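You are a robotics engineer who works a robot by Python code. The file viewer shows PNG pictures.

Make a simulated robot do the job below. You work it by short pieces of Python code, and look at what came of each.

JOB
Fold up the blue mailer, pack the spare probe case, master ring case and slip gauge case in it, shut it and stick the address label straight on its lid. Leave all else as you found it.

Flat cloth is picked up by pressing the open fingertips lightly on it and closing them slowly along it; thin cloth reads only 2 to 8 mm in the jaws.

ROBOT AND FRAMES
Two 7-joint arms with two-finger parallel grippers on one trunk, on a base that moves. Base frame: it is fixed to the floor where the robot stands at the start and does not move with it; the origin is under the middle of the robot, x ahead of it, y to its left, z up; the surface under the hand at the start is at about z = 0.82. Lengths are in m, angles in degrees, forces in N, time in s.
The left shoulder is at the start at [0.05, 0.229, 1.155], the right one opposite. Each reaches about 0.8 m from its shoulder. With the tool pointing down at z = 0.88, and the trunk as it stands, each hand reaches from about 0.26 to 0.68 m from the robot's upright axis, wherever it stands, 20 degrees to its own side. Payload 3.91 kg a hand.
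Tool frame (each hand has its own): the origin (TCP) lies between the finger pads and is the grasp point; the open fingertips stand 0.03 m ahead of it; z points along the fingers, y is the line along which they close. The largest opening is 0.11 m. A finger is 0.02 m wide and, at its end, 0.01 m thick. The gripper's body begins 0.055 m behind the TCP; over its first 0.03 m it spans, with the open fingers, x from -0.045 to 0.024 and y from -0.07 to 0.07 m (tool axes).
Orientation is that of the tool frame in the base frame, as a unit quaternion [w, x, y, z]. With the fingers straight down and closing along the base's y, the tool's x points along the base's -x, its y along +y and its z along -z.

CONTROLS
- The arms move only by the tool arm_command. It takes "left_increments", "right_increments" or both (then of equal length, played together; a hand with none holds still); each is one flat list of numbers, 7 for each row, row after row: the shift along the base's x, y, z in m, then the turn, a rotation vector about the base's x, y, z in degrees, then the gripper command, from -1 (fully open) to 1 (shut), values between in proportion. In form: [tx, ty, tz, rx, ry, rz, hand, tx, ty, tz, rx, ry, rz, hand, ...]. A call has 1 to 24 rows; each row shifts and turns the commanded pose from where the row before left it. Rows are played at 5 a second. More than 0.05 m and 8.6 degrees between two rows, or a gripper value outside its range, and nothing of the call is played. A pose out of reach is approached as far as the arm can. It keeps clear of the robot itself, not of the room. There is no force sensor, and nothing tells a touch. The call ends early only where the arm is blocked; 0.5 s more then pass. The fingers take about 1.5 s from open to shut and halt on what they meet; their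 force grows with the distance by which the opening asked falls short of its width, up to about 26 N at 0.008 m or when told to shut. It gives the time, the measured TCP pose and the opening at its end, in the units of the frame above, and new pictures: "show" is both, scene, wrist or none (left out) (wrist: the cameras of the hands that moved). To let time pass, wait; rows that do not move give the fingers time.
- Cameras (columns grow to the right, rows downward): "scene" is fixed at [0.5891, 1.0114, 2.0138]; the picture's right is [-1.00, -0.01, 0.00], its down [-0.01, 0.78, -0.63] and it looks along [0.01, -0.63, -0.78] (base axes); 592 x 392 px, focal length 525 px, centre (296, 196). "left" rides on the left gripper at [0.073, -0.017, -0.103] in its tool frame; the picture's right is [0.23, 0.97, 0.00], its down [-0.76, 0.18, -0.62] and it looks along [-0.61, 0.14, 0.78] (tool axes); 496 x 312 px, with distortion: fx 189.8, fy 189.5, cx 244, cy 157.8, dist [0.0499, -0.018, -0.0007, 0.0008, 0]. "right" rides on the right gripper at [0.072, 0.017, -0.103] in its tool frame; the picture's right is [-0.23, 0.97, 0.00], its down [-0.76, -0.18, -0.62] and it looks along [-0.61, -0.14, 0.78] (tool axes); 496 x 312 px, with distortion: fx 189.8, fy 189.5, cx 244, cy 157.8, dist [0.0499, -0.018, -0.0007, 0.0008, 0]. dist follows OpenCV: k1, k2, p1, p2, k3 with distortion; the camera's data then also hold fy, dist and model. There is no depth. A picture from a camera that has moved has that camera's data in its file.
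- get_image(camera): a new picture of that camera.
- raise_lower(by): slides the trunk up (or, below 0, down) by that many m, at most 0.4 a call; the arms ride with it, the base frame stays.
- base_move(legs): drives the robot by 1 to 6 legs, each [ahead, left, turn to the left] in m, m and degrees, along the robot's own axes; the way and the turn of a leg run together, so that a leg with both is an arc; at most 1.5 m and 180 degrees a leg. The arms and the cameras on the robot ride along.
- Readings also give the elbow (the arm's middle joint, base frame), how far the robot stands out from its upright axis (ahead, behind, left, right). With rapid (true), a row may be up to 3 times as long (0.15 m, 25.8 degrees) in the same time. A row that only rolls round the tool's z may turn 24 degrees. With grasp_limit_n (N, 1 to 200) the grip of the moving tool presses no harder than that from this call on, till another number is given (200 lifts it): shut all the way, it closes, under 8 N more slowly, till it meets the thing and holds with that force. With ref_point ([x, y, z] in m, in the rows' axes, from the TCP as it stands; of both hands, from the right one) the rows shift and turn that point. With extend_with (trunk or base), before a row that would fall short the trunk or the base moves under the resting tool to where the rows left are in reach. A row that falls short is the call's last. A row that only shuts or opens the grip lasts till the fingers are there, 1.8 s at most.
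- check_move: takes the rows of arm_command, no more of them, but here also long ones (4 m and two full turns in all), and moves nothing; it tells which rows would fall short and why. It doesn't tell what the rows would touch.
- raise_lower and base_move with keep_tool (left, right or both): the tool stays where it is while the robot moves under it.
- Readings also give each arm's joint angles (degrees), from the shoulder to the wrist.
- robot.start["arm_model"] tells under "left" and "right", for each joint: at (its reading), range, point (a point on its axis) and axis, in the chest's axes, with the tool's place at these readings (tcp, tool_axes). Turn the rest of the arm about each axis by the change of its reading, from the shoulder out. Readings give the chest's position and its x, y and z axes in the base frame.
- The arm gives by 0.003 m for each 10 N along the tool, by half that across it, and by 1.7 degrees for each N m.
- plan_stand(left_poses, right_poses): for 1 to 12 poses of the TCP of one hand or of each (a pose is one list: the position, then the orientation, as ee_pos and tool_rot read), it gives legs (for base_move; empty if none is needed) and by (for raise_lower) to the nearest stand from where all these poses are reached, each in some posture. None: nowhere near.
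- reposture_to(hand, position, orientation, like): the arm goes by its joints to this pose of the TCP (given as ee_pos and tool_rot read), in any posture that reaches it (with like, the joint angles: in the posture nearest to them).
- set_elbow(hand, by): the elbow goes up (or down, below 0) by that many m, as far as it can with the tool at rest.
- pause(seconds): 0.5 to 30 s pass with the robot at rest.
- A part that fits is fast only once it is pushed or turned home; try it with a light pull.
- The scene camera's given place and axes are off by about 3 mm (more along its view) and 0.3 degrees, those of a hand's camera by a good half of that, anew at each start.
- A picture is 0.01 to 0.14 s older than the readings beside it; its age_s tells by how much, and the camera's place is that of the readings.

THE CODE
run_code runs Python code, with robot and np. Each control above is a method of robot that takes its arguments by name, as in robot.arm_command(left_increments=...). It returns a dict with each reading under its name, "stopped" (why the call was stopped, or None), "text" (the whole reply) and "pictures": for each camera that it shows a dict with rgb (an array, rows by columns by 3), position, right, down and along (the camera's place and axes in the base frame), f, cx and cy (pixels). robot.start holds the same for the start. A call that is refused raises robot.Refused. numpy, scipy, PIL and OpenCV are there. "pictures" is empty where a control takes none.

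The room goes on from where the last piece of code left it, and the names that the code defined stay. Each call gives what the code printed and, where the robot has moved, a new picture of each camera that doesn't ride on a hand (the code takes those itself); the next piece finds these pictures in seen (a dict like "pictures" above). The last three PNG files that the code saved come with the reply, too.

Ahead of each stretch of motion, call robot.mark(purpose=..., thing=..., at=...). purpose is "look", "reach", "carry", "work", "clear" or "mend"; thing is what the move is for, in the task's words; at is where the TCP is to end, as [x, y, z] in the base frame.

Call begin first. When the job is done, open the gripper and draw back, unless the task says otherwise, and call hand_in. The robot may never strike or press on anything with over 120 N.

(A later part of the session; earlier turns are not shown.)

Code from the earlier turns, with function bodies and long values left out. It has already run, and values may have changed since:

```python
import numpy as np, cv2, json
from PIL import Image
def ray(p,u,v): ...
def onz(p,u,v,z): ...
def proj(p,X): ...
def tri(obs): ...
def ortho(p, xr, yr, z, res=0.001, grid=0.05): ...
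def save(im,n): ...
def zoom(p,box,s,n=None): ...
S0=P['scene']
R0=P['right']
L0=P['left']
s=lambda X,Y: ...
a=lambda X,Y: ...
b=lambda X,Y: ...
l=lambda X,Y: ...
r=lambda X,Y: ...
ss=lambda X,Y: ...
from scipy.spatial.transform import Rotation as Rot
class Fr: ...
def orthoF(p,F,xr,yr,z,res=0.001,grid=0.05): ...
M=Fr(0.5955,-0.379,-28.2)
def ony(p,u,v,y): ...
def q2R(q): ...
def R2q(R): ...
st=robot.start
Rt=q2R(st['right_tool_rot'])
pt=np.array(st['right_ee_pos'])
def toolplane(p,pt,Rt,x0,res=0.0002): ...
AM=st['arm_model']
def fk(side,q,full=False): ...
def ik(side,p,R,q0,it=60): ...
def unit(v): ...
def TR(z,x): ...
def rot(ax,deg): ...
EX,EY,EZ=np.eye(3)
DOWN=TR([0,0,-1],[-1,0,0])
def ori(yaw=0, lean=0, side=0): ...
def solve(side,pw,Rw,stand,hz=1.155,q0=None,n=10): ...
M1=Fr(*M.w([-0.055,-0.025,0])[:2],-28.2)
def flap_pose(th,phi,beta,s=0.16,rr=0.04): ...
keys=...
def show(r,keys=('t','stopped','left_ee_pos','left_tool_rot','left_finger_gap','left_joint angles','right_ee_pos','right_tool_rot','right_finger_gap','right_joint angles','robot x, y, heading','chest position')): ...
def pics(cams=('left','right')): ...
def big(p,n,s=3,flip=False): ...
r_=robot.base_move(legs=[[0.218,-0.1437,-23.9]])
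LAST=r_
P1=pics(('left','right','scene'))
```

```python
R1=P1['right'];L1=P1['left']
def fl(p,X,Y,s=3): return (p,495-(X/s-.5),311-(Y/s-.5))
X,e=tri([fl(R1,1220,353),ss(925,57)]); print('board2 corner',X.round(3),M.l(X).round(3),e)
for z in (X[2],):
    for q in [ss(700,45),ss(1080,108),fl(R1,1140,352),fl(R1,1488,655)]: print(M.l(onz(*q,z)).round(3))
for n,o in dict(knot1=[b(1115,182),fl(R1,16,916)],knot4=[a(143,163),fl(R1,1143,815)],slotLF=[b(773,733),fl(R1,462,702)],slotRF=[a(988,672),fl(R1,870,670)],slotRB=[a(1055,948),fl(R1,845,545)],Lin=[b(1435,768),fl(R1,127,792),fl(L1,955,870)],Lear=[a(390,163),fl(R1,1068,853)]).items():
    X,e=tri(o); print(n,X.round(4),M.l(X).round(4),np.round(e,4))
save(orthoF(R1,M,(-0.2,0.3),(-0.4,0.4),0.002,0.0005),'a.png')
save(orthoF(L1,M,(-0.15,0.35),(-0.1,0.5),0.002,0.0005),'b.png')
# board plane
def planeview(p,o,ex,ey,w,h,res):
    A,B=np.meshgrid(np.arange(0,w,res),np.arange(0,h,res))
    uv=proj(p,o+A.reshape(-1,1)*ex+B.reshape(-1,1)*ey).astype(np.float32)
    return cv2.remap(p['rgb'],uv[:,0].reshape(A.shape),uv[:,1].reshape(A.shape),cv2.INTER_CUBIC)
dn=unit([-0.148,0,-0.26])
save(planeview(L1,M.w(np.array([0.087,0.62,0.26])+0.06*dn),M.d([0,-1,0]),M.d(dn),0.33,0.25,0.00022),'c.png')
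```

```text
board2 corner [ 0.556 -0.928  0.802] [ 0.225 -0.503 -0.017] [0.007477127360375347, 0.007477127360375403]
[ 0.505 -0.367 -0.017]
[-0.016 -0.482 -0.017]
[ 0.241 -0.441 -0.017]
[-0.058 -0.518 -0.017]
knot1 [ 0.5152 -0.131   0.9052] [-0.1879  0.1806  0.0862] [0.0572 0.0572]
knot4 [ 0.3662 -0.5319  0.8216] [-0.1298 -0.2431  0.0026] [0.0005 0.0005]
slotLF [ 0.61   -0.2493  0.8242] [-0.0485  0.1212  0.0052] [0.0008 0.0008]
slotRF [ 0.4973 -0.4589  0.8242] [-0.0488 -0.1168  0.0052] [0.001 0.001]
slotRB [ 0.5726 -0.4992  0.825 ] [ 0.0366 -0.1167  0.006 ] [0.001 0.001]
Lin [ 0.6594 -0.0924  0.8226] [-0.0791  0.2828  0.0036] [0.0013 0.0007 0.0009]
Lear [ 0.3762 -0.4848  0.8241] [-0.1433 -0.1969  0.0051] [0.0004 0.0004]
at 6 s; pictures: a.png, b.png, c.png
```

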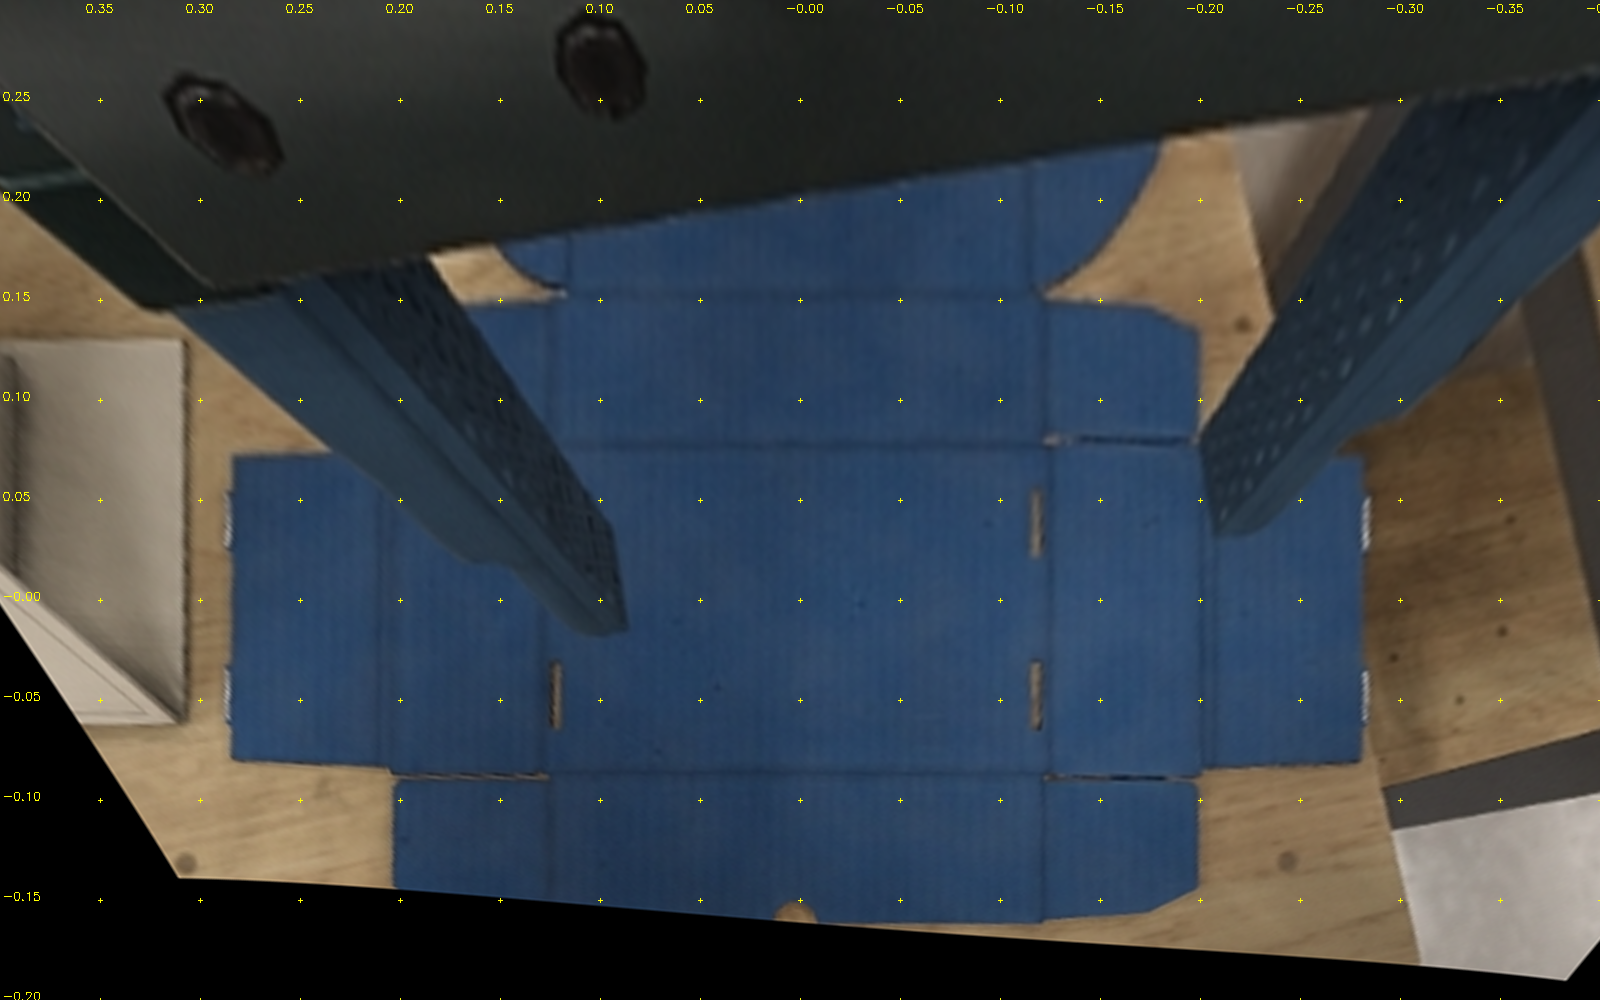

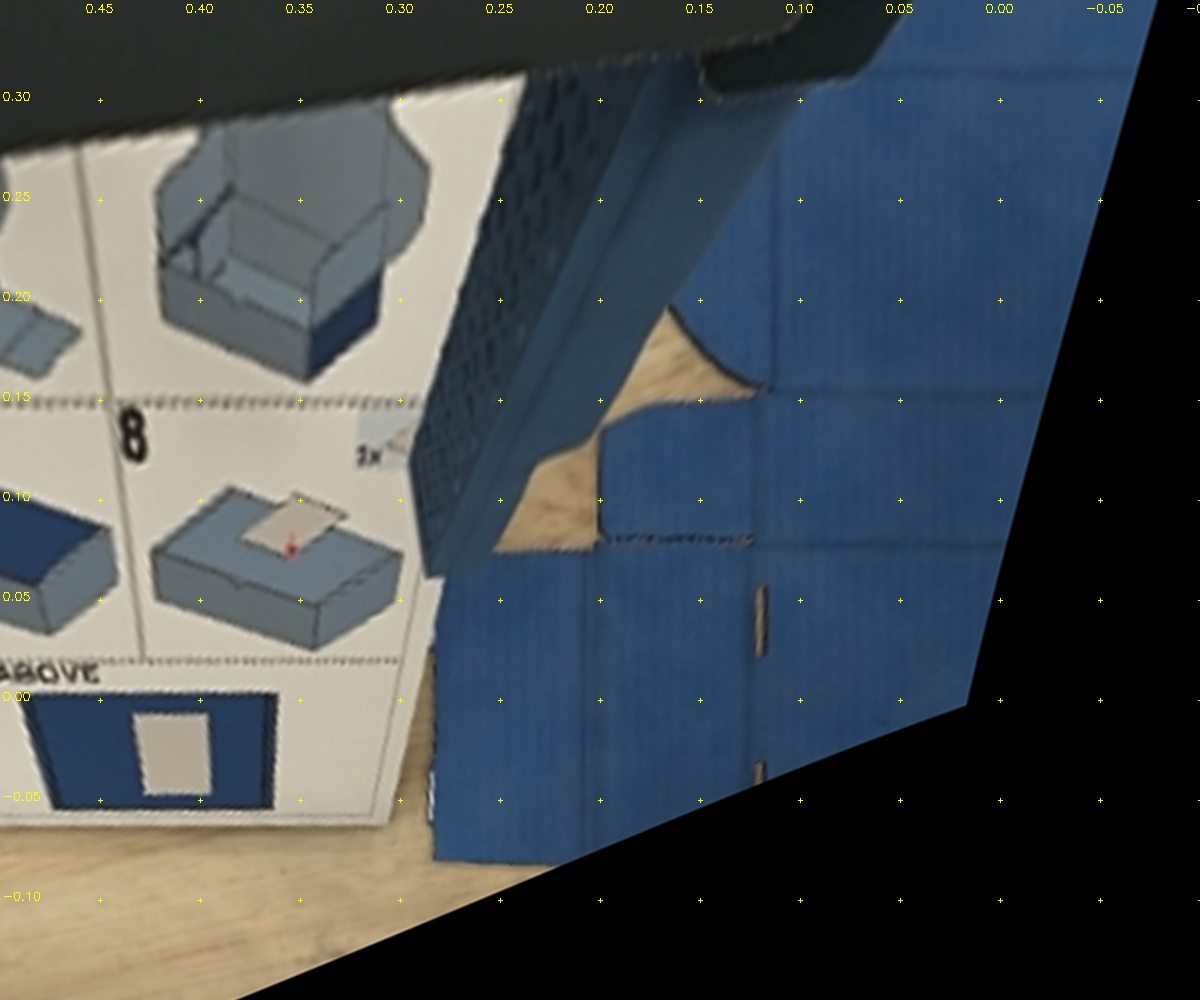

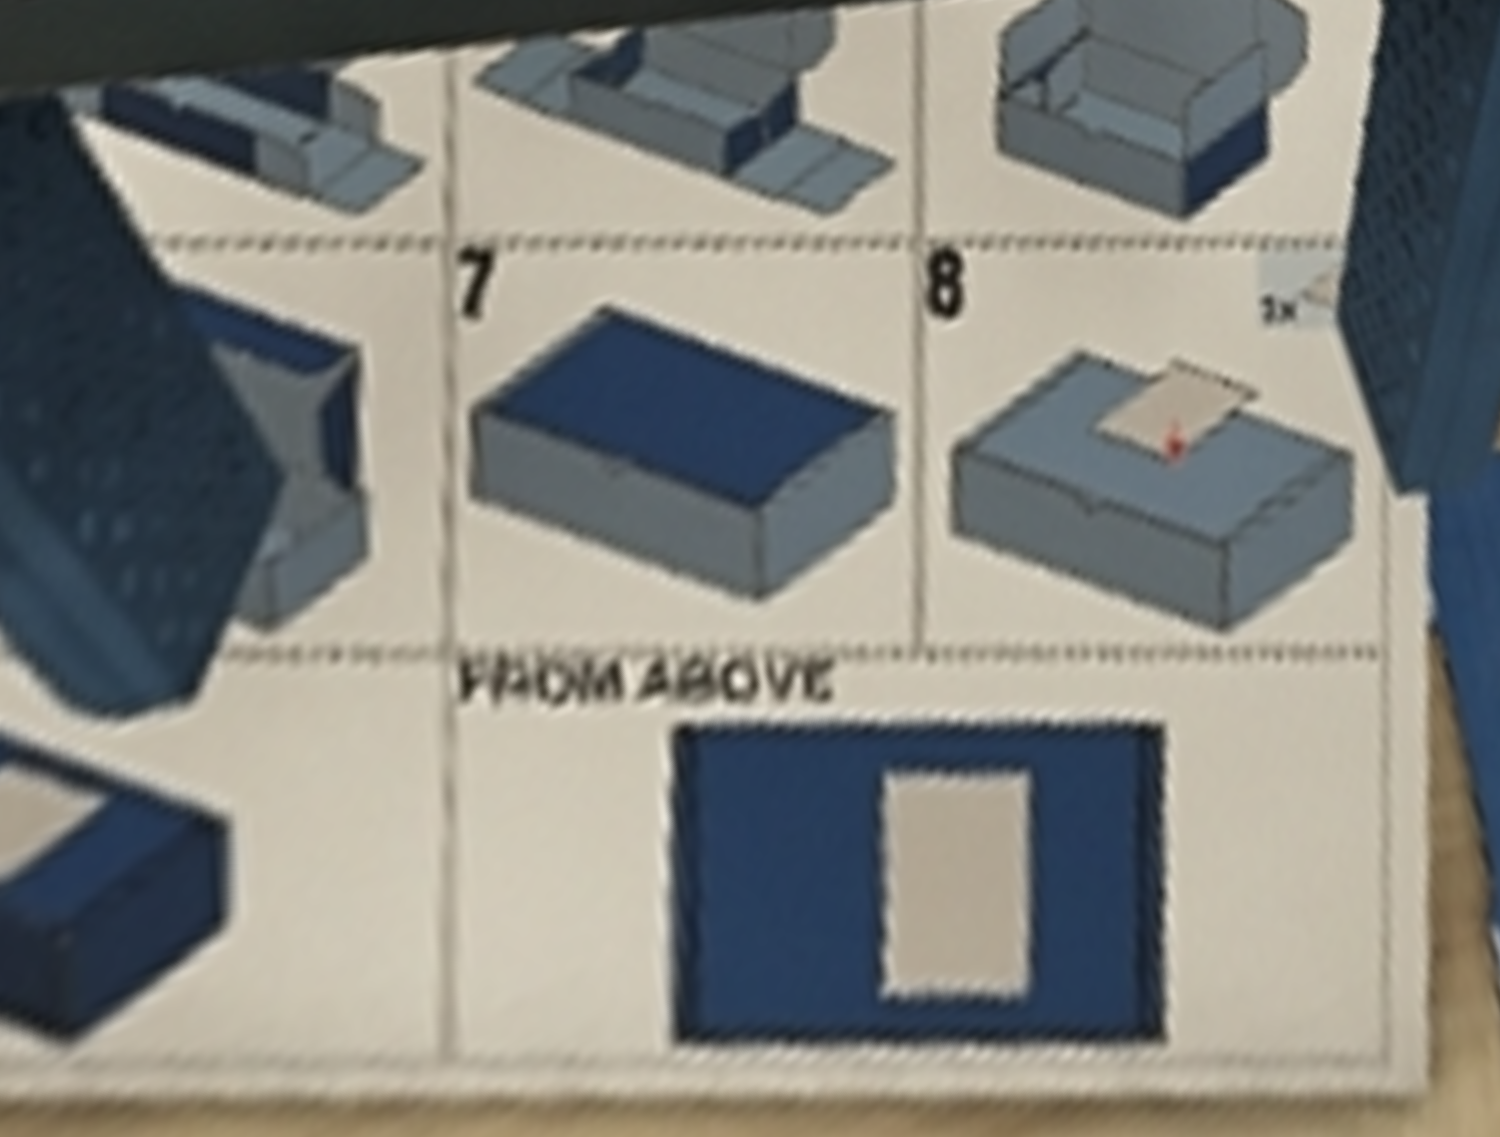

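```python
from scipy.interpolate import PchipInterpolator
from scipy.spatial.transform import Slerp
ZT=0.8212; TH=0.0025
M0=M
M=Fr(*M0.w([-0.004,0.001,0])[:2],-28.3,ZT)
WD,LH,HH=0.082,0.125,0.075
def mir(P): return [(u,-v) for u,v in P]
ear=[(0.086,0.123),(0.086,0.2),(0.14,0.2),(0.15,0.175),(0.154,0.123)]
flp=[(0.159,0.1145),(0.166,0.133),(0.18,0.151),(0.2,0.166),(0.235,0.179),(0.29,0.179),(0.316,0.1145)]
PAN={ # name: parent, hinge point, axis, polygon
'base':(None,None,None,[(-WD,-LH),(-WD,LH),(WD,LH),(WD,-LH)]),
'front':('base',(-WD,0),(0,1,0),[(-WD,-0.123),(-WD,0.123),(-0.157,0.123),(-0.157,0.01),(-0.149,0.005),(-0.149,-0.005),(-0.157,-0.01),(-0.157,-0.123)]),
'back':('base',(WD,0),(0,-1,0),[(WD,-0.123),(WD,0.123),(0.157,0.123),(0.157,-0.123)]),
'lid':('back',(0.157,0),(0,-1,0),[(0.157,-0.1145),(0.157,0.1145),(0.318,0.1145),(0.318,-0.1145)]),
'tuck':('lid',(0.318,0),(0,-1,0),[(0.318,-0.111),(0.318,0.111),(0.37,0.109),(0.386,0.095),(0.386,-0.095),(0.37,-0.109)])}
for sd,sg in (('L',1),('R',-1)):
    f=(lambda P:P) if sg>0 else mir
    PAN['eB'+sd]=('back',(0,sg*0.123),(sg,0,0),f(ear))
    PAN['eF'+sd]=('front',(0,sg*0.123),(sg,0,0),f([(-u,v) for u,v in ear]))
    PAN['f'+sd]=('lid',(0,sg*0.1145),(sg,0,0),f(flp))
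    PAN['s'+sd]=('base',(0,sg*LH),(sg,0,0),f([(-WD,LH),(WD,LH),(WD,0.2),(-WD,0.2)]))
    PAN['t'+sd]=('s'+sd,(0,sg*0.2),(sg,0,0),f([(-0.079,0.2),(0.079,0.2),(0.079,0.207),(-0.079,0.207)]))
    PAN['i'+sd]=('t'+sd,(0,sg*0.207),(sg,0,0),f([(-0.079,0.207),(0.079,0.207),(0.076,0.281),(0.057,0.281),(0.055,0.285),(0.032,0.285),(0.03,0.281),(-0.03,0.281),(-0.032,0.285),(-0.055,0.285),(-0.057,0.281),(-0.076,0.281)]))
def panT(n,A):
    par,h,ax,_=PAN[n]
    if par is None: return np.eye(3),np.zeros(3)
    Rp,tp=panT(par,A); c=np.array([h[0],h[1],TH/2]); Ri=rot(ax,A.get(n,0))
    return Rp@Ri,Rp@(c-Ri@c)+tp
def panP(n,A,P,z=TH/2):
    R,t=panT(n,A); P=np.atleast_2d(np.array(P,float)); return np.c_[P,np.full(len(P),z)]@R.T+t
def overlay(p,F,A,n=None,s=3,flip=False,box=None,names=None,col=(255,255,0)):
    im=cv2.resize(p['rgb'],None,fx=s,fy=s,interpolation=cv2.INTER_CUBIC)
    im=(255*(im/255.)**0.75).astype(np.uint8)
    for k in (names if names is not None else PAN):
        X=F.w(panP(k,A,PAN[k][3])); X=np.vstack([X,X[:1]])
        for a_,b_ in zip(X[:-1],X[1:]):
            m=max(2,int(np.linalg.norm(b_-a_)/0.004)); D=np.linspace(a_,b_,m)
            ok=(D-p['position'])@p['along']>0.02
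            for u,v in (proj(p,D)[ok]+.5)*s-.5:
                if abs(u)<9000 and abs(v)<9000: cv2.circle(im,(int(round(u)),int(round(v))),1,col,-1)
    if box: im=im[box[1]*s:box[3]*s,box[0]*s:box[2]*s]
    if flip: im=im[::-1,::-1]
    if n: save(np.ascontiguousarray(im),n)
    return im
CMD={sd:[np.array(LAST[sd+'_ee_pos']),q2R(LAST[sd+'_tool_rot']),0.11] for sd in ('left','right')}
def ang(Ra,Rb): return np.degrees(Rot.from_matrix(Rb@Ra.T).magnitude())
def traj(keys,n=None,v=0.035,w=7.0,ease=True):
    # keys: list of (p,R,gap) in world, the first is the start; smooth path through them
    Pp=np.array([k[0] for k in keys]); d=[max(np.linalg.norm(b[0]-a[0])/v,ang(a[1],b[1])/w,abs(b[2]-a[2])/0.02,1e-3) for a,b in zip(keys[:-1],keys[1:])]
    s=np.r_[0,np.cumsum(d)]
    if n is None: n=int(np.ceil(s[-1]+(2 if ease else 0)))
    if ease:
        wv=np.ones(n); wv[0]=0.45; wv[-1]=0.3
        if n>3: wv[1]=0.85; wv[-2]=0.65
        t=np.cumsum(wv)/wv.sum()
    else: t=np.arange(1,n+1)/n
    t=np.clip(t*s[-1],0,s[-1])
    pos=PchipInterpolator(s,Pp)(t); Rs=Slerp(s,Rot.from_matrix([k[1] for k in keys]))(t).as_matrix(); g=np.interp(t,s,[k[2] for k in keys])
    return [(a,b,c) for a,b,c in zip(pos,Rs,g)]
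def go(side,*keys,**kw): return traj([tuple(CMD[side])]+list(keys),**kw)
def rows(start,poses):
    out=[];p,R=start[0],start[1]
    for q,S,g in poses:
        out+=[*map(float,q-p),*map(float,np.degrees(Rot.from_matrix(S@R.T).as_rotvec())),float(np.clip(1-g/0.055,-1,1))]; p,R=q,S
    return out
def pad(left,right):
    n=max(len(left or []),len(right or []))
    return {k:list(v)+[v[-1]]*(n-len(v)) for k,v in (('left',left),('right',right)) if v},n
def maxstep(side,poses):
    r=np.array(rows(CMD[side],poses)).reshape(-1,7); return round(np.linalg.norm(r[:,:3],axis=1).max(),4),round(np.linalg.norm(r[:,3:6],axis=1).max(),2)
def check(left=None,right=None):
    D,n=pad(left,right)
    print(n,'rows',{k:maxstep(k,v) for k,v in D.items()})
    if n>24:
        idx=np.unique(np.linspace(0,n-1,24).round().astype(int)); D={k:[v[i] for i in idx] for k,v in D.items()}
    r=robot.check_move(**{k+'_increments':rows(CMD[k],v) for k,v in D.items()}); print(r['text']); return r
def status(r,F=None):
    F=F or M
    Rc=np.array(r['chest axes']).T
    for sd in ('left','right'):
        p=np.array(r[sd+'_ee_pos']); R=q2R(r[sd+'_tool_rot']); pf=Rc@fk(sd,r[sd+'_joint angles'])[0]
        print(sd,'M',F.l(p).round(4),'meas-cmd mm',((p-CMD[sd][0])@F.R*1000).round(1),'fk-cmd',((pf+CH-CMD[sd][0])@F.R*1000).round(1),'rot',(np.degrees(Rot.from_matrix(R@CMD[sd][1].T).as_rotvec())@F.R).round(1),'gap',r[sd+'_finger_gap'],'q',r[sd+'_joint angles'])
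    print('t',r['t'],'chest',r['chest position'],'stopped',r['stopped'])
CH=np.array([0.154,-0.1425,1.155])
def play(left=None,right=None,**kw):
    global LAST
    D,n=pad(left,right)
    for k,v in D.items():
        a,b=maxstep(k,v); assert a<=0.05 and b<=(kw.get('wmax',8.6)),(k,a,b)
    kw.pop('wmax',None)
    m=int(np.ceil(n/24)); cuts=np.linspace(0,n,m+1).round().astype(int)
    for i,j in zip(cuts[:-1],cuts[1:]):
        r=robot.arm_command(**{k+'_increments':rows(CMD[k],v[i:j]) for k,v in D.items()},**kw); LAST=r
        for k,v in D.items(): CMD[k]=list(v[j-1])
        extra=[l for l in r['text'].split('\n') if l.split(':')[0] not in r]
        if extra: print('NOTE',extra)
        if r['stopped']:
            print('STOPPED',r['stopped'])
            for k in D: CMD[k][0]=np.array(r[k+'_ee_pos']); CMD[k][1]=q2R(r[k+'_tool_rot'])
            break
    status(r); return r
def K(p,R,g,tp=(0,0,0),F=None):
    # pose whose tool point tp lies at p (mailer axes)
    F=F or M
    return (F.w(np.array(p,float)-R@np.array(tp,float)),F.R@R,g)
def mark(purpose,thing,pose): robot.mark(purpose=purpose,thing=thing,at=[round(float(x),4) for x in pose[0]])
HEEL=(0.01,0,0.03); TOE=(-0.01,0,0.03); TIP=(0,0,0.03)
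Lp=go('left',K([0.0,0.22,0.21],ori(3,4),0.1,HEEL),K([0.005,0.07,0.07],ori(0,8),0.09,HEEL),K([0.005,0.055,0.012],ori(0,8),0.09,HEEL),n=16)
Rp=go('right',K([-0.16,-0.11,0.10],ori(2,0),0.04,TOE),K([-0.165,-0.095,0.012],ori(0,0),0.0,TOE),n=16)
check(Lp,Rp)
overlay(R1,M,{},'a.png',flip=True);
```

```text
16 rows {'left': (np.float64(0.036), np.float64(1.17)), 'right': (np.float64(0.0212), np.float64(0.79))}
every row is in reach
at 6 s; pictures: scene, a.png
```

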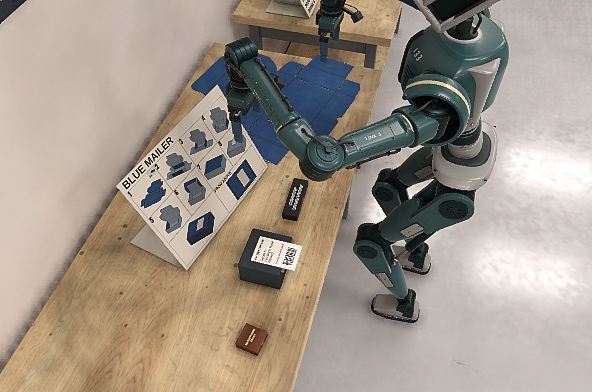

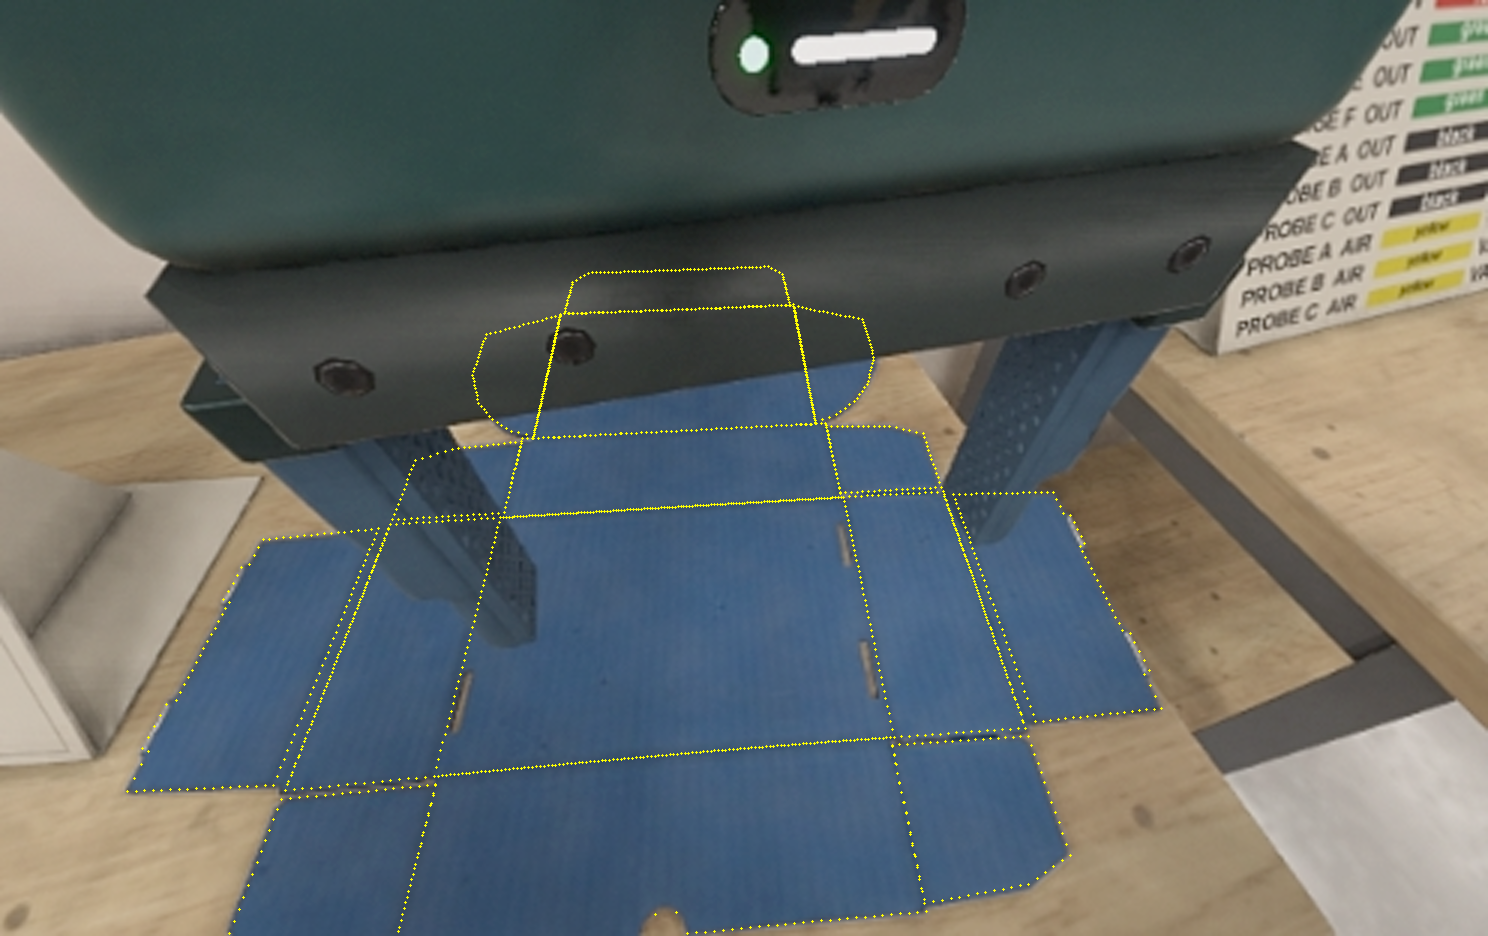

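```python
mark('reach','blue mailer',Rp[-1])
play(Lp,Rp)
P2=pics()
overlay(P2['left'],M,{},'a.png',flip=True);overlay(P2['right'],M,{},'b.png',flip=True);
```

```text
left M [0.0106 0.057  0.0413] meas-cmd mm [-0.1  2.  -1.8] fk-cmd [-0.6  2.1 -4.5] rot [0.1 0.2 0.1] gap 0.0897 q [79.5, 7.4, -94.9, 74.1, 74.8, -77.3, 60.1]
right M [-0.1741 -0.0945  0.0422] meas-cmd mm [0.9 0.5 0.2] fk-cmd [-0.1  2.4 -3.1] rot [-0.2 -0.1 -0.2] gap 0.0002 q [69.2, 45.7, -91.8, 131.2, -112.0, 87.3, -84.5]
t 9.7 chest [0.1532, -0.143, 1.1583] stopped None
at 10 s; pictures: scene, a.png, b.png
```

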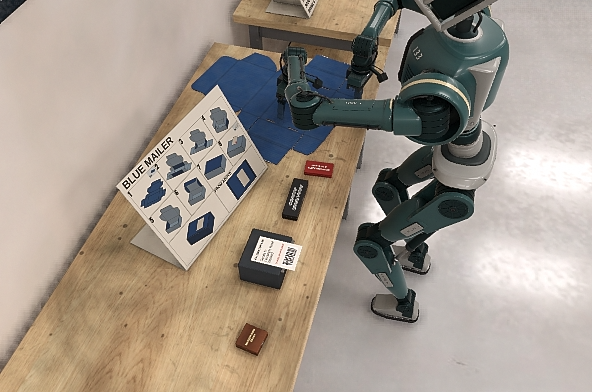

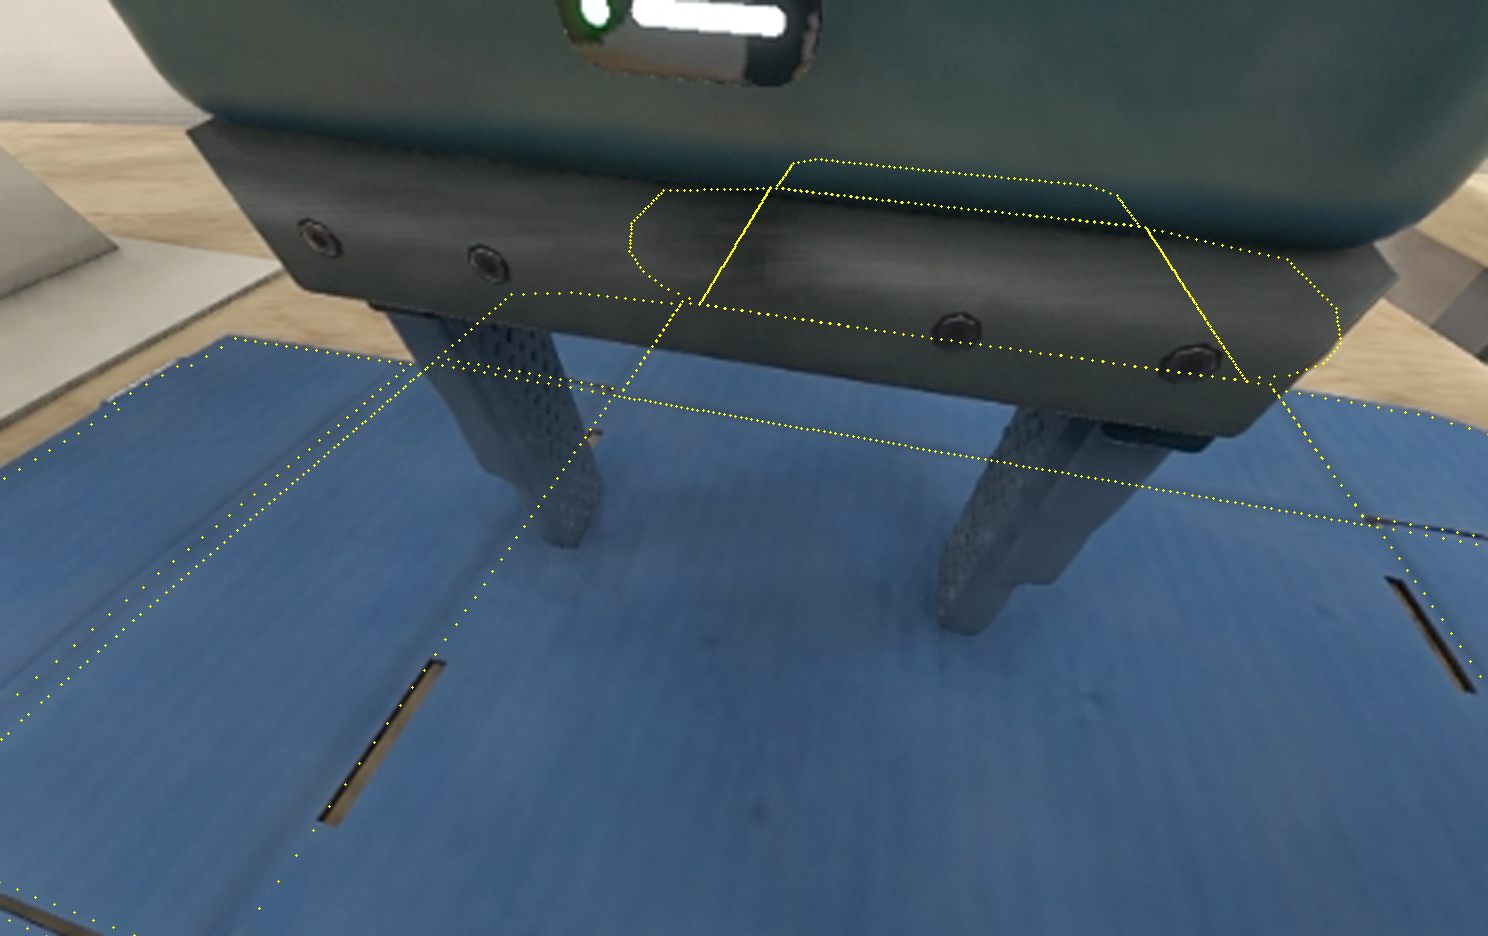

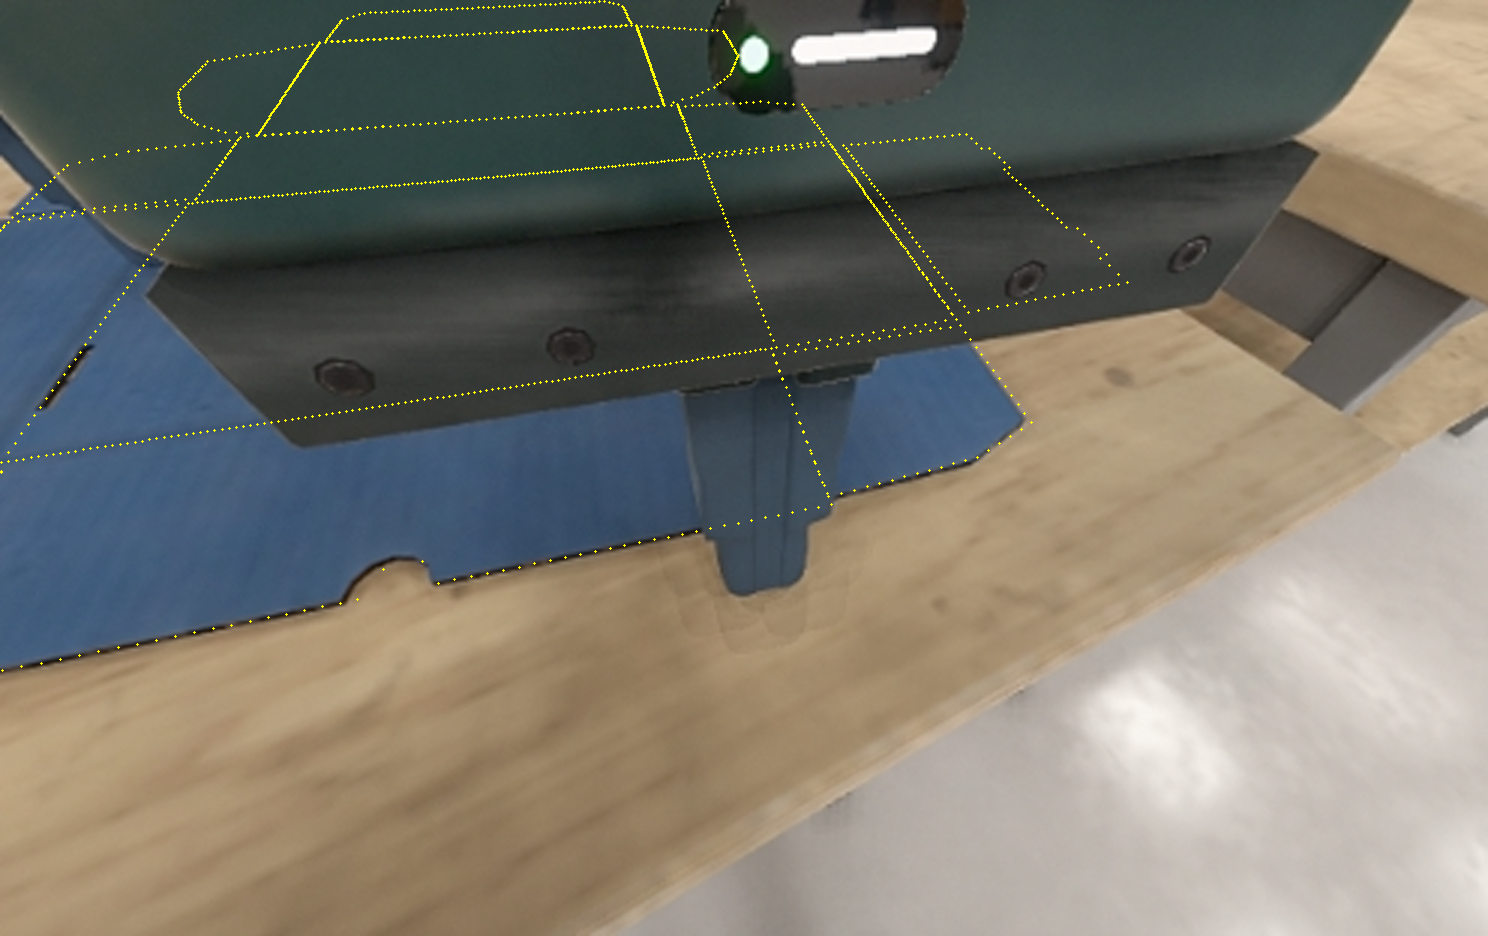

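```python
Lp=go('left',K([0.005,0.055,0.000],ori(0,8),0.09,HEEL),n=4)
Rp=go('right',K([-0.161,-0.095,-0.0015],ori(0,0),0.0,TOE),n=4)
mark('reach','blue mailer',Rp[-1])
play(Lp,Rp)
P3=pics()
overlay(P3['left'],M,{},'a.png',flip=True);overlay(P3['right'],M,{},'b.png',flip=True,s=6,box=(130,90,390,220));
```

```text
left M [0.0103 0.0554 0.0328] meas-cmd mm [-0.4  0.4  1.7] fk-cmd [-0.7  1.1 -1.5] rot [-0.   0.1  0.2] gap 0.0896 q [78.5, 7.1, -95.2, 73.5, 73.9, -76.5, 60.1]
right M [-0.1703 -0.0946  0.0287] meas-cmd mm [0.7 0.4 0.2] fk-cmd [ 0.   2.  -3.1] rot [-0.2 -0.1 -0.2] gap 0.0002 q [67.9, 45.6, -92.8, 129.4, -113.8, 85.8, -85.8]
t 10.9 chest [0.153, -0.1428, 1.1584] stopped None
at 11 s; pictures: scene, a.png, b.png
```

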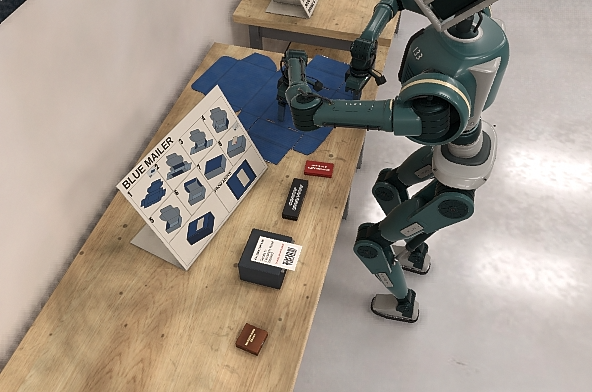

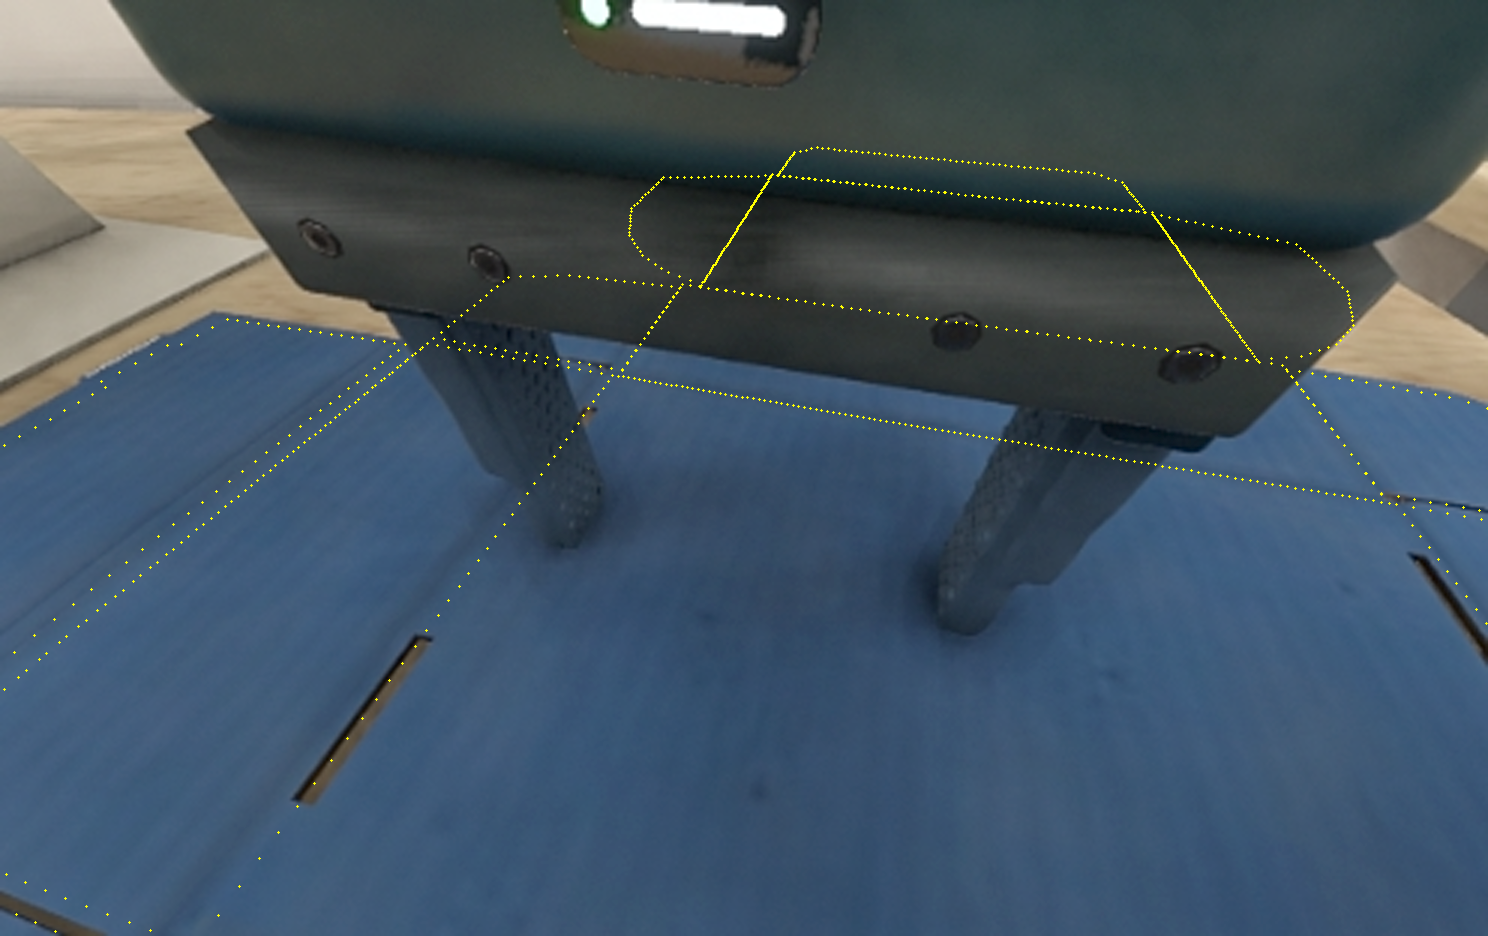

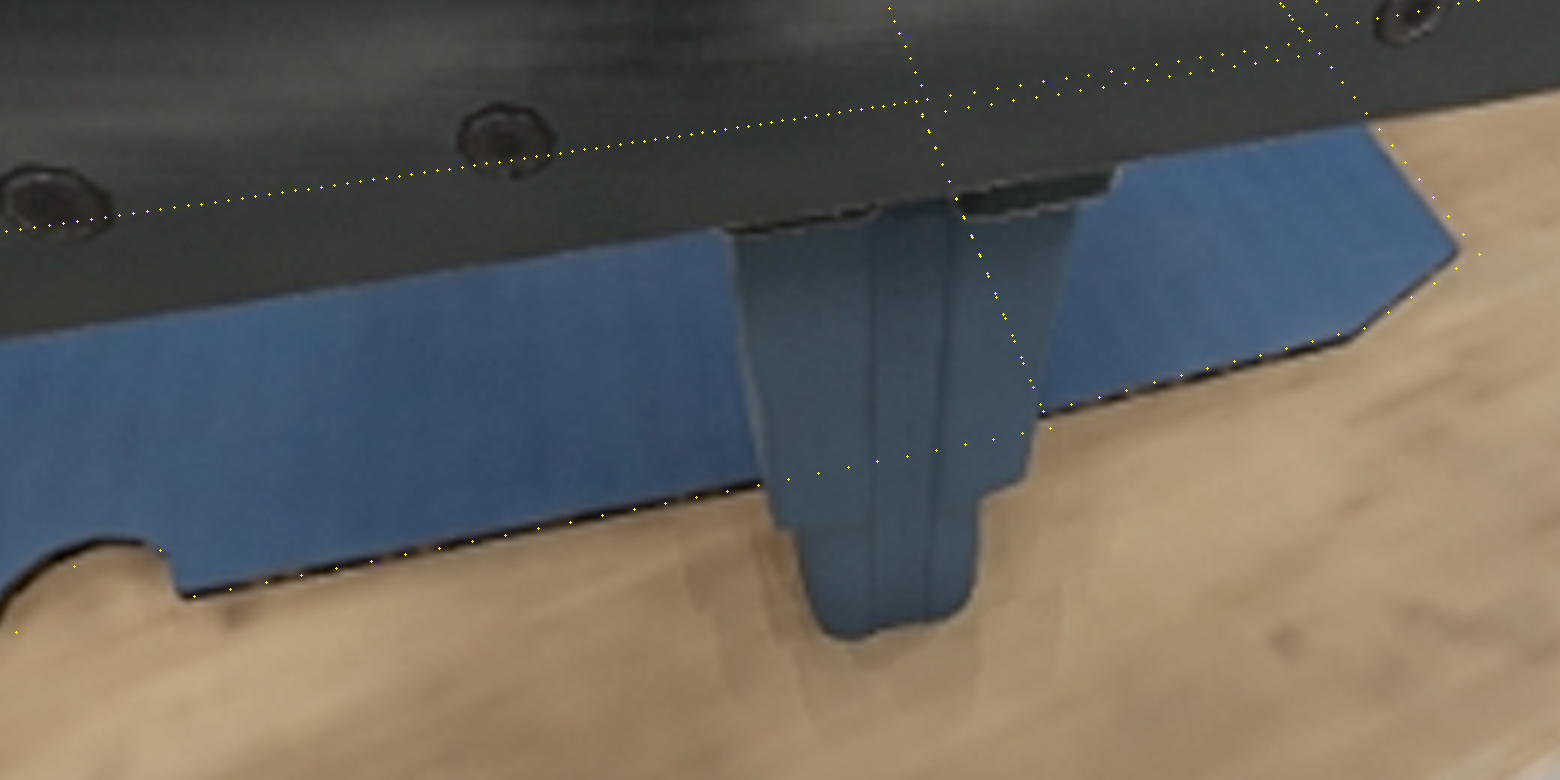

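```python
Rp=go('right',K([-0.1595,-0.095,-0.003],ori(0,0),0.0,TOE),n=1)
play(None,Rp)
```

```text
left M [0.0103 0.0554 0.0328] meas-cmd mm [-0.4  0.4  1.7] fk-cmd [-0.5  0.8 -1.3] rot [-0.   0.1  0.2] gap 0.0896 q [78.5, 7.1, -95.2, 73.5, 73.9, -76.4, 60.1]
right M [-0.1703 -0.0947  0.0287] meas-cmd mm [-0.8  0.3  1.7] fk-cmd [-1.2  1.8 -2.1] rot [-0.1 -0.  -0.1] gap 0.0002 q [67.8, 45.7, -92.8, 129.3, -113.8, 85.6, -86.0]
t 11.6 chest [0.1542, -0.1435, 1.157] stopped None
at 12 s; pictures: scene
```

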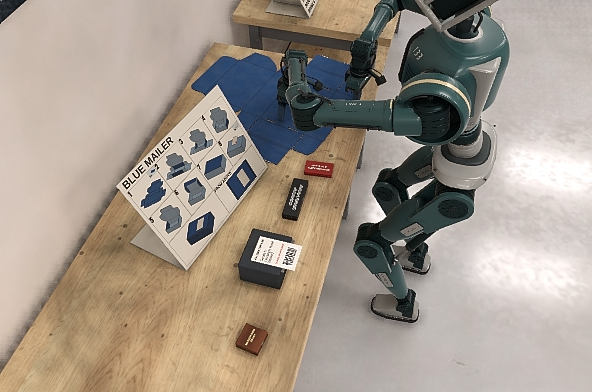

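```python
ZT=0.8197; TH=0.003; M=Fr(M.o[0],M.o[1],M.yaw,ZT)
def fw(th,r,off=0.0015):
    t=np.radians(th); return np.array([-WD-r*np.cos(t)-off*np.sin(t),-0.095,0.0015+r*np.sin(t)-off*np.cos(t)])
Lp=go('left',K([0.005,0.055,-0.0005],ori(0,8),0.09,HEEL),n=1)
Rp=[K([-0.1575,-0.095,-0.0004],ori(),0,TOE),K([-0.155,-0.095,-0.0004],ori(),0,TOE),K([-0.1545,-0.095,-0.0003],ori(),0,TOE)]
Rp+=[K(fw(t,0.0723),ori(),0,TOE) for t in (2,5,10,17,25,33,40,45)]
mark('work','blue mailer front wall',Rp[-1])
play(Lp,Rp)
P4=pics()
overlay(P4['left'],M,{'front':45},'a.png',flip=True,names=['base','front','eFL','eFR','sL','sR']);overlay(P4['right'],M,{'front':45},'b.png',flip=True,names=['base','front','eFL','eFR','sL','sR']);
```

```text
left M [0.0103 0.0554 0.0342] meas-cmd mm [-0.4  0.4  3.6] fk-cmd [-0.9  0.6 -0. ] rot [ 0.  -0.   0.2] gap 0.0896 q [78.4, 7.1, -95.2, 73.6, 73.7, -76.4, 60.2]
right M [-0.1447 -0.0954  0.0825] meas-cmd mm [-0.5 -0.4  0.9] fk-cmd [ 0.4  1.5 -2.8] rot [-0.2 -0.1 -0.2] gap 0.0002 q [74.1, 46.3, -87.1, 128.0, -104.0, 90.0, -89.4]
t 14.3 chest [0.1543, -0.1435, 1.1569] stopped None
at 14 s; pictures: scene, a.png, b.png
```

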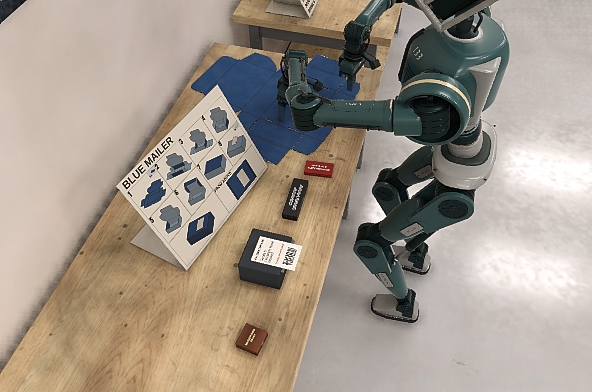

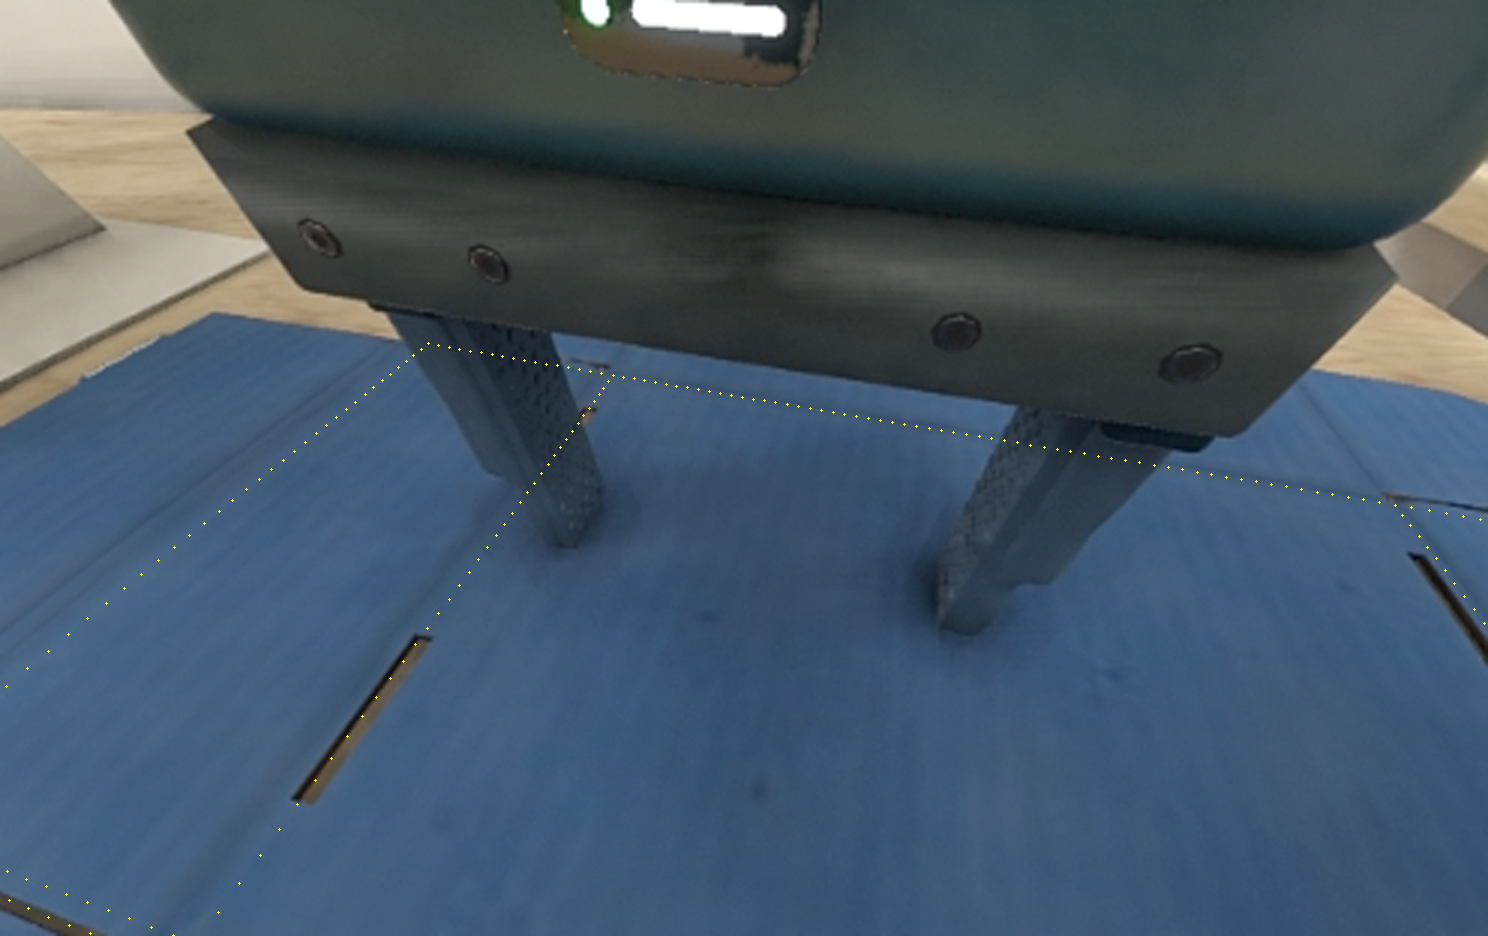

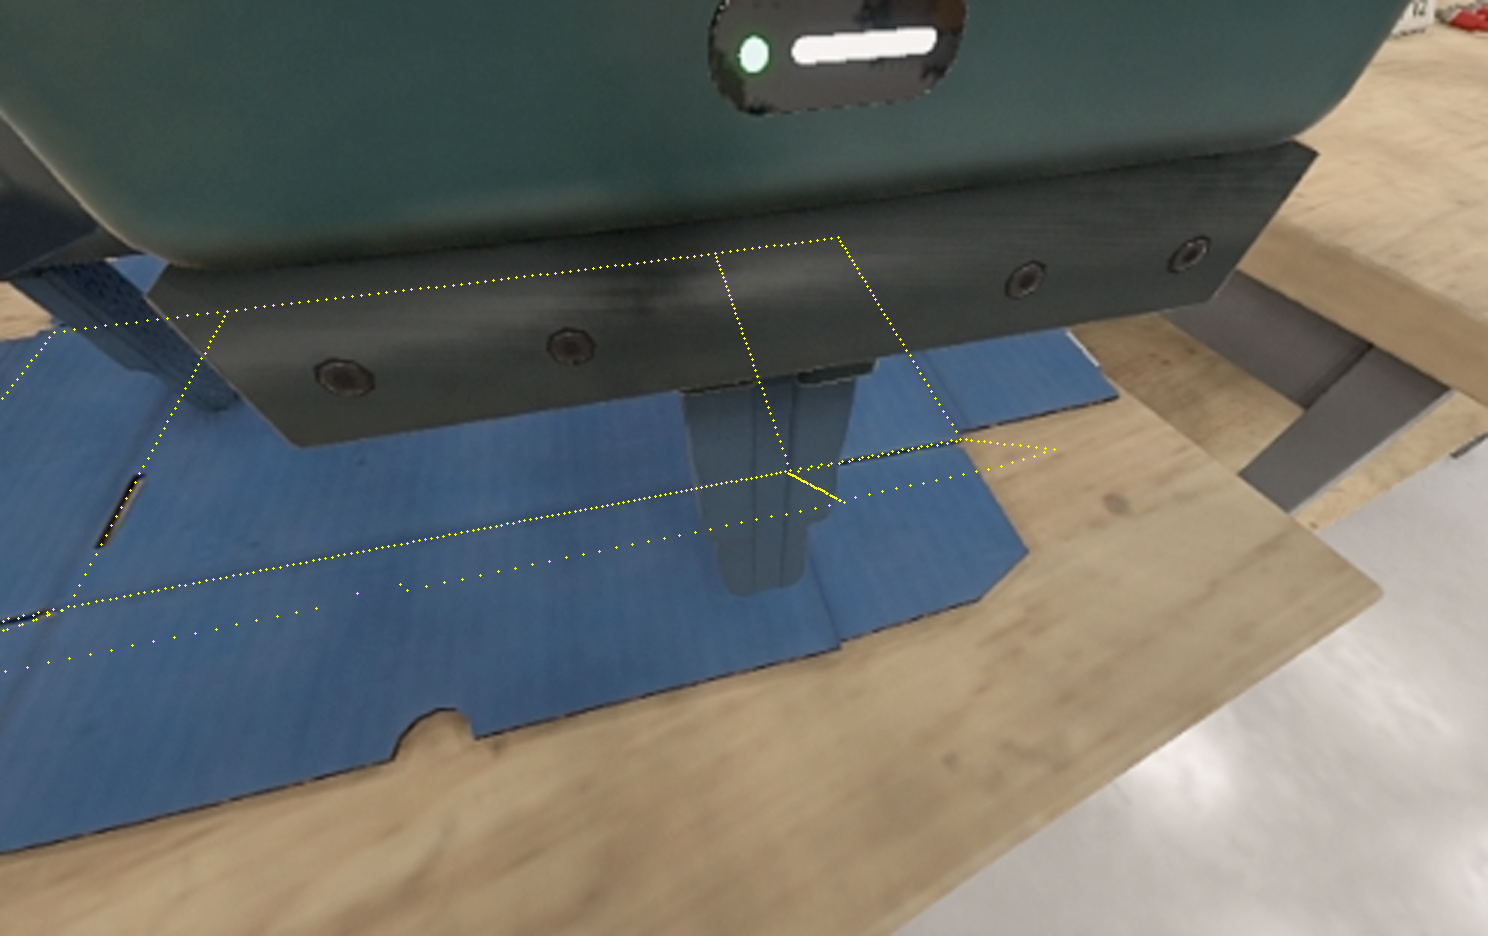

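```python
def padplane(p,pt,Rt,y0,res=0.0001):
    xs=np.arange(-0.025,0.025,res); zs=np.arange(0.04,-0.04,-res)
    X,Z=np.meshgrid(xs,zs)
    W=np.stack([X.ravel(),np.full(X.size,y0),Z.ravel()],1)@Rt.T+pt
    uv=proj(p,W).astype(np.float32)
    im=cv2.remap(p['rgb'],uv[:,0].reshape(X.shape),uv[:,1].reshape(X.shape),cv2.INTER_CUBIC)
    im=(255*(im/255.)**0.6).astype(np.uint8)
    for x in np.arange(-0.02,0.021,0.005):
        for z in np.arange(-0.035,0.04,0.005):
            cv2.drawMarker(im,(int((x+0.025)/res),int((0.04-z)/res)),(255,0,0) if abs(z-0.03)<1e-6 or abs(abs(x)-0.01)<1e-6 else (255,255,0),cv2.MARKER_CROSS,5,1)
    return im
RtL=q2R(st['left_tool_rot']); ptL=np.array(st['left_ee_pos'])
save(np.hstack([padplane(R0,pt,Rt,-0.055),padplane(R0,pt,Rt,0.055),padplane(L0,ptL,RtL,-0.055),padplane(L0,ptL,RtL,0.055)]),'a.png')
ims=[orthoF(p['right'],M,(-0.175,-0.135),(-0.21,0.03),0.003,0.00015,0.01) for p in (P2,P3,P4)]
save(np.vstack(ims),'b.png')
big(pics(('scene',))['scene'],'c.png',3)
```

```text
at 14 s; pictures: a.png, b.png, c.png
```

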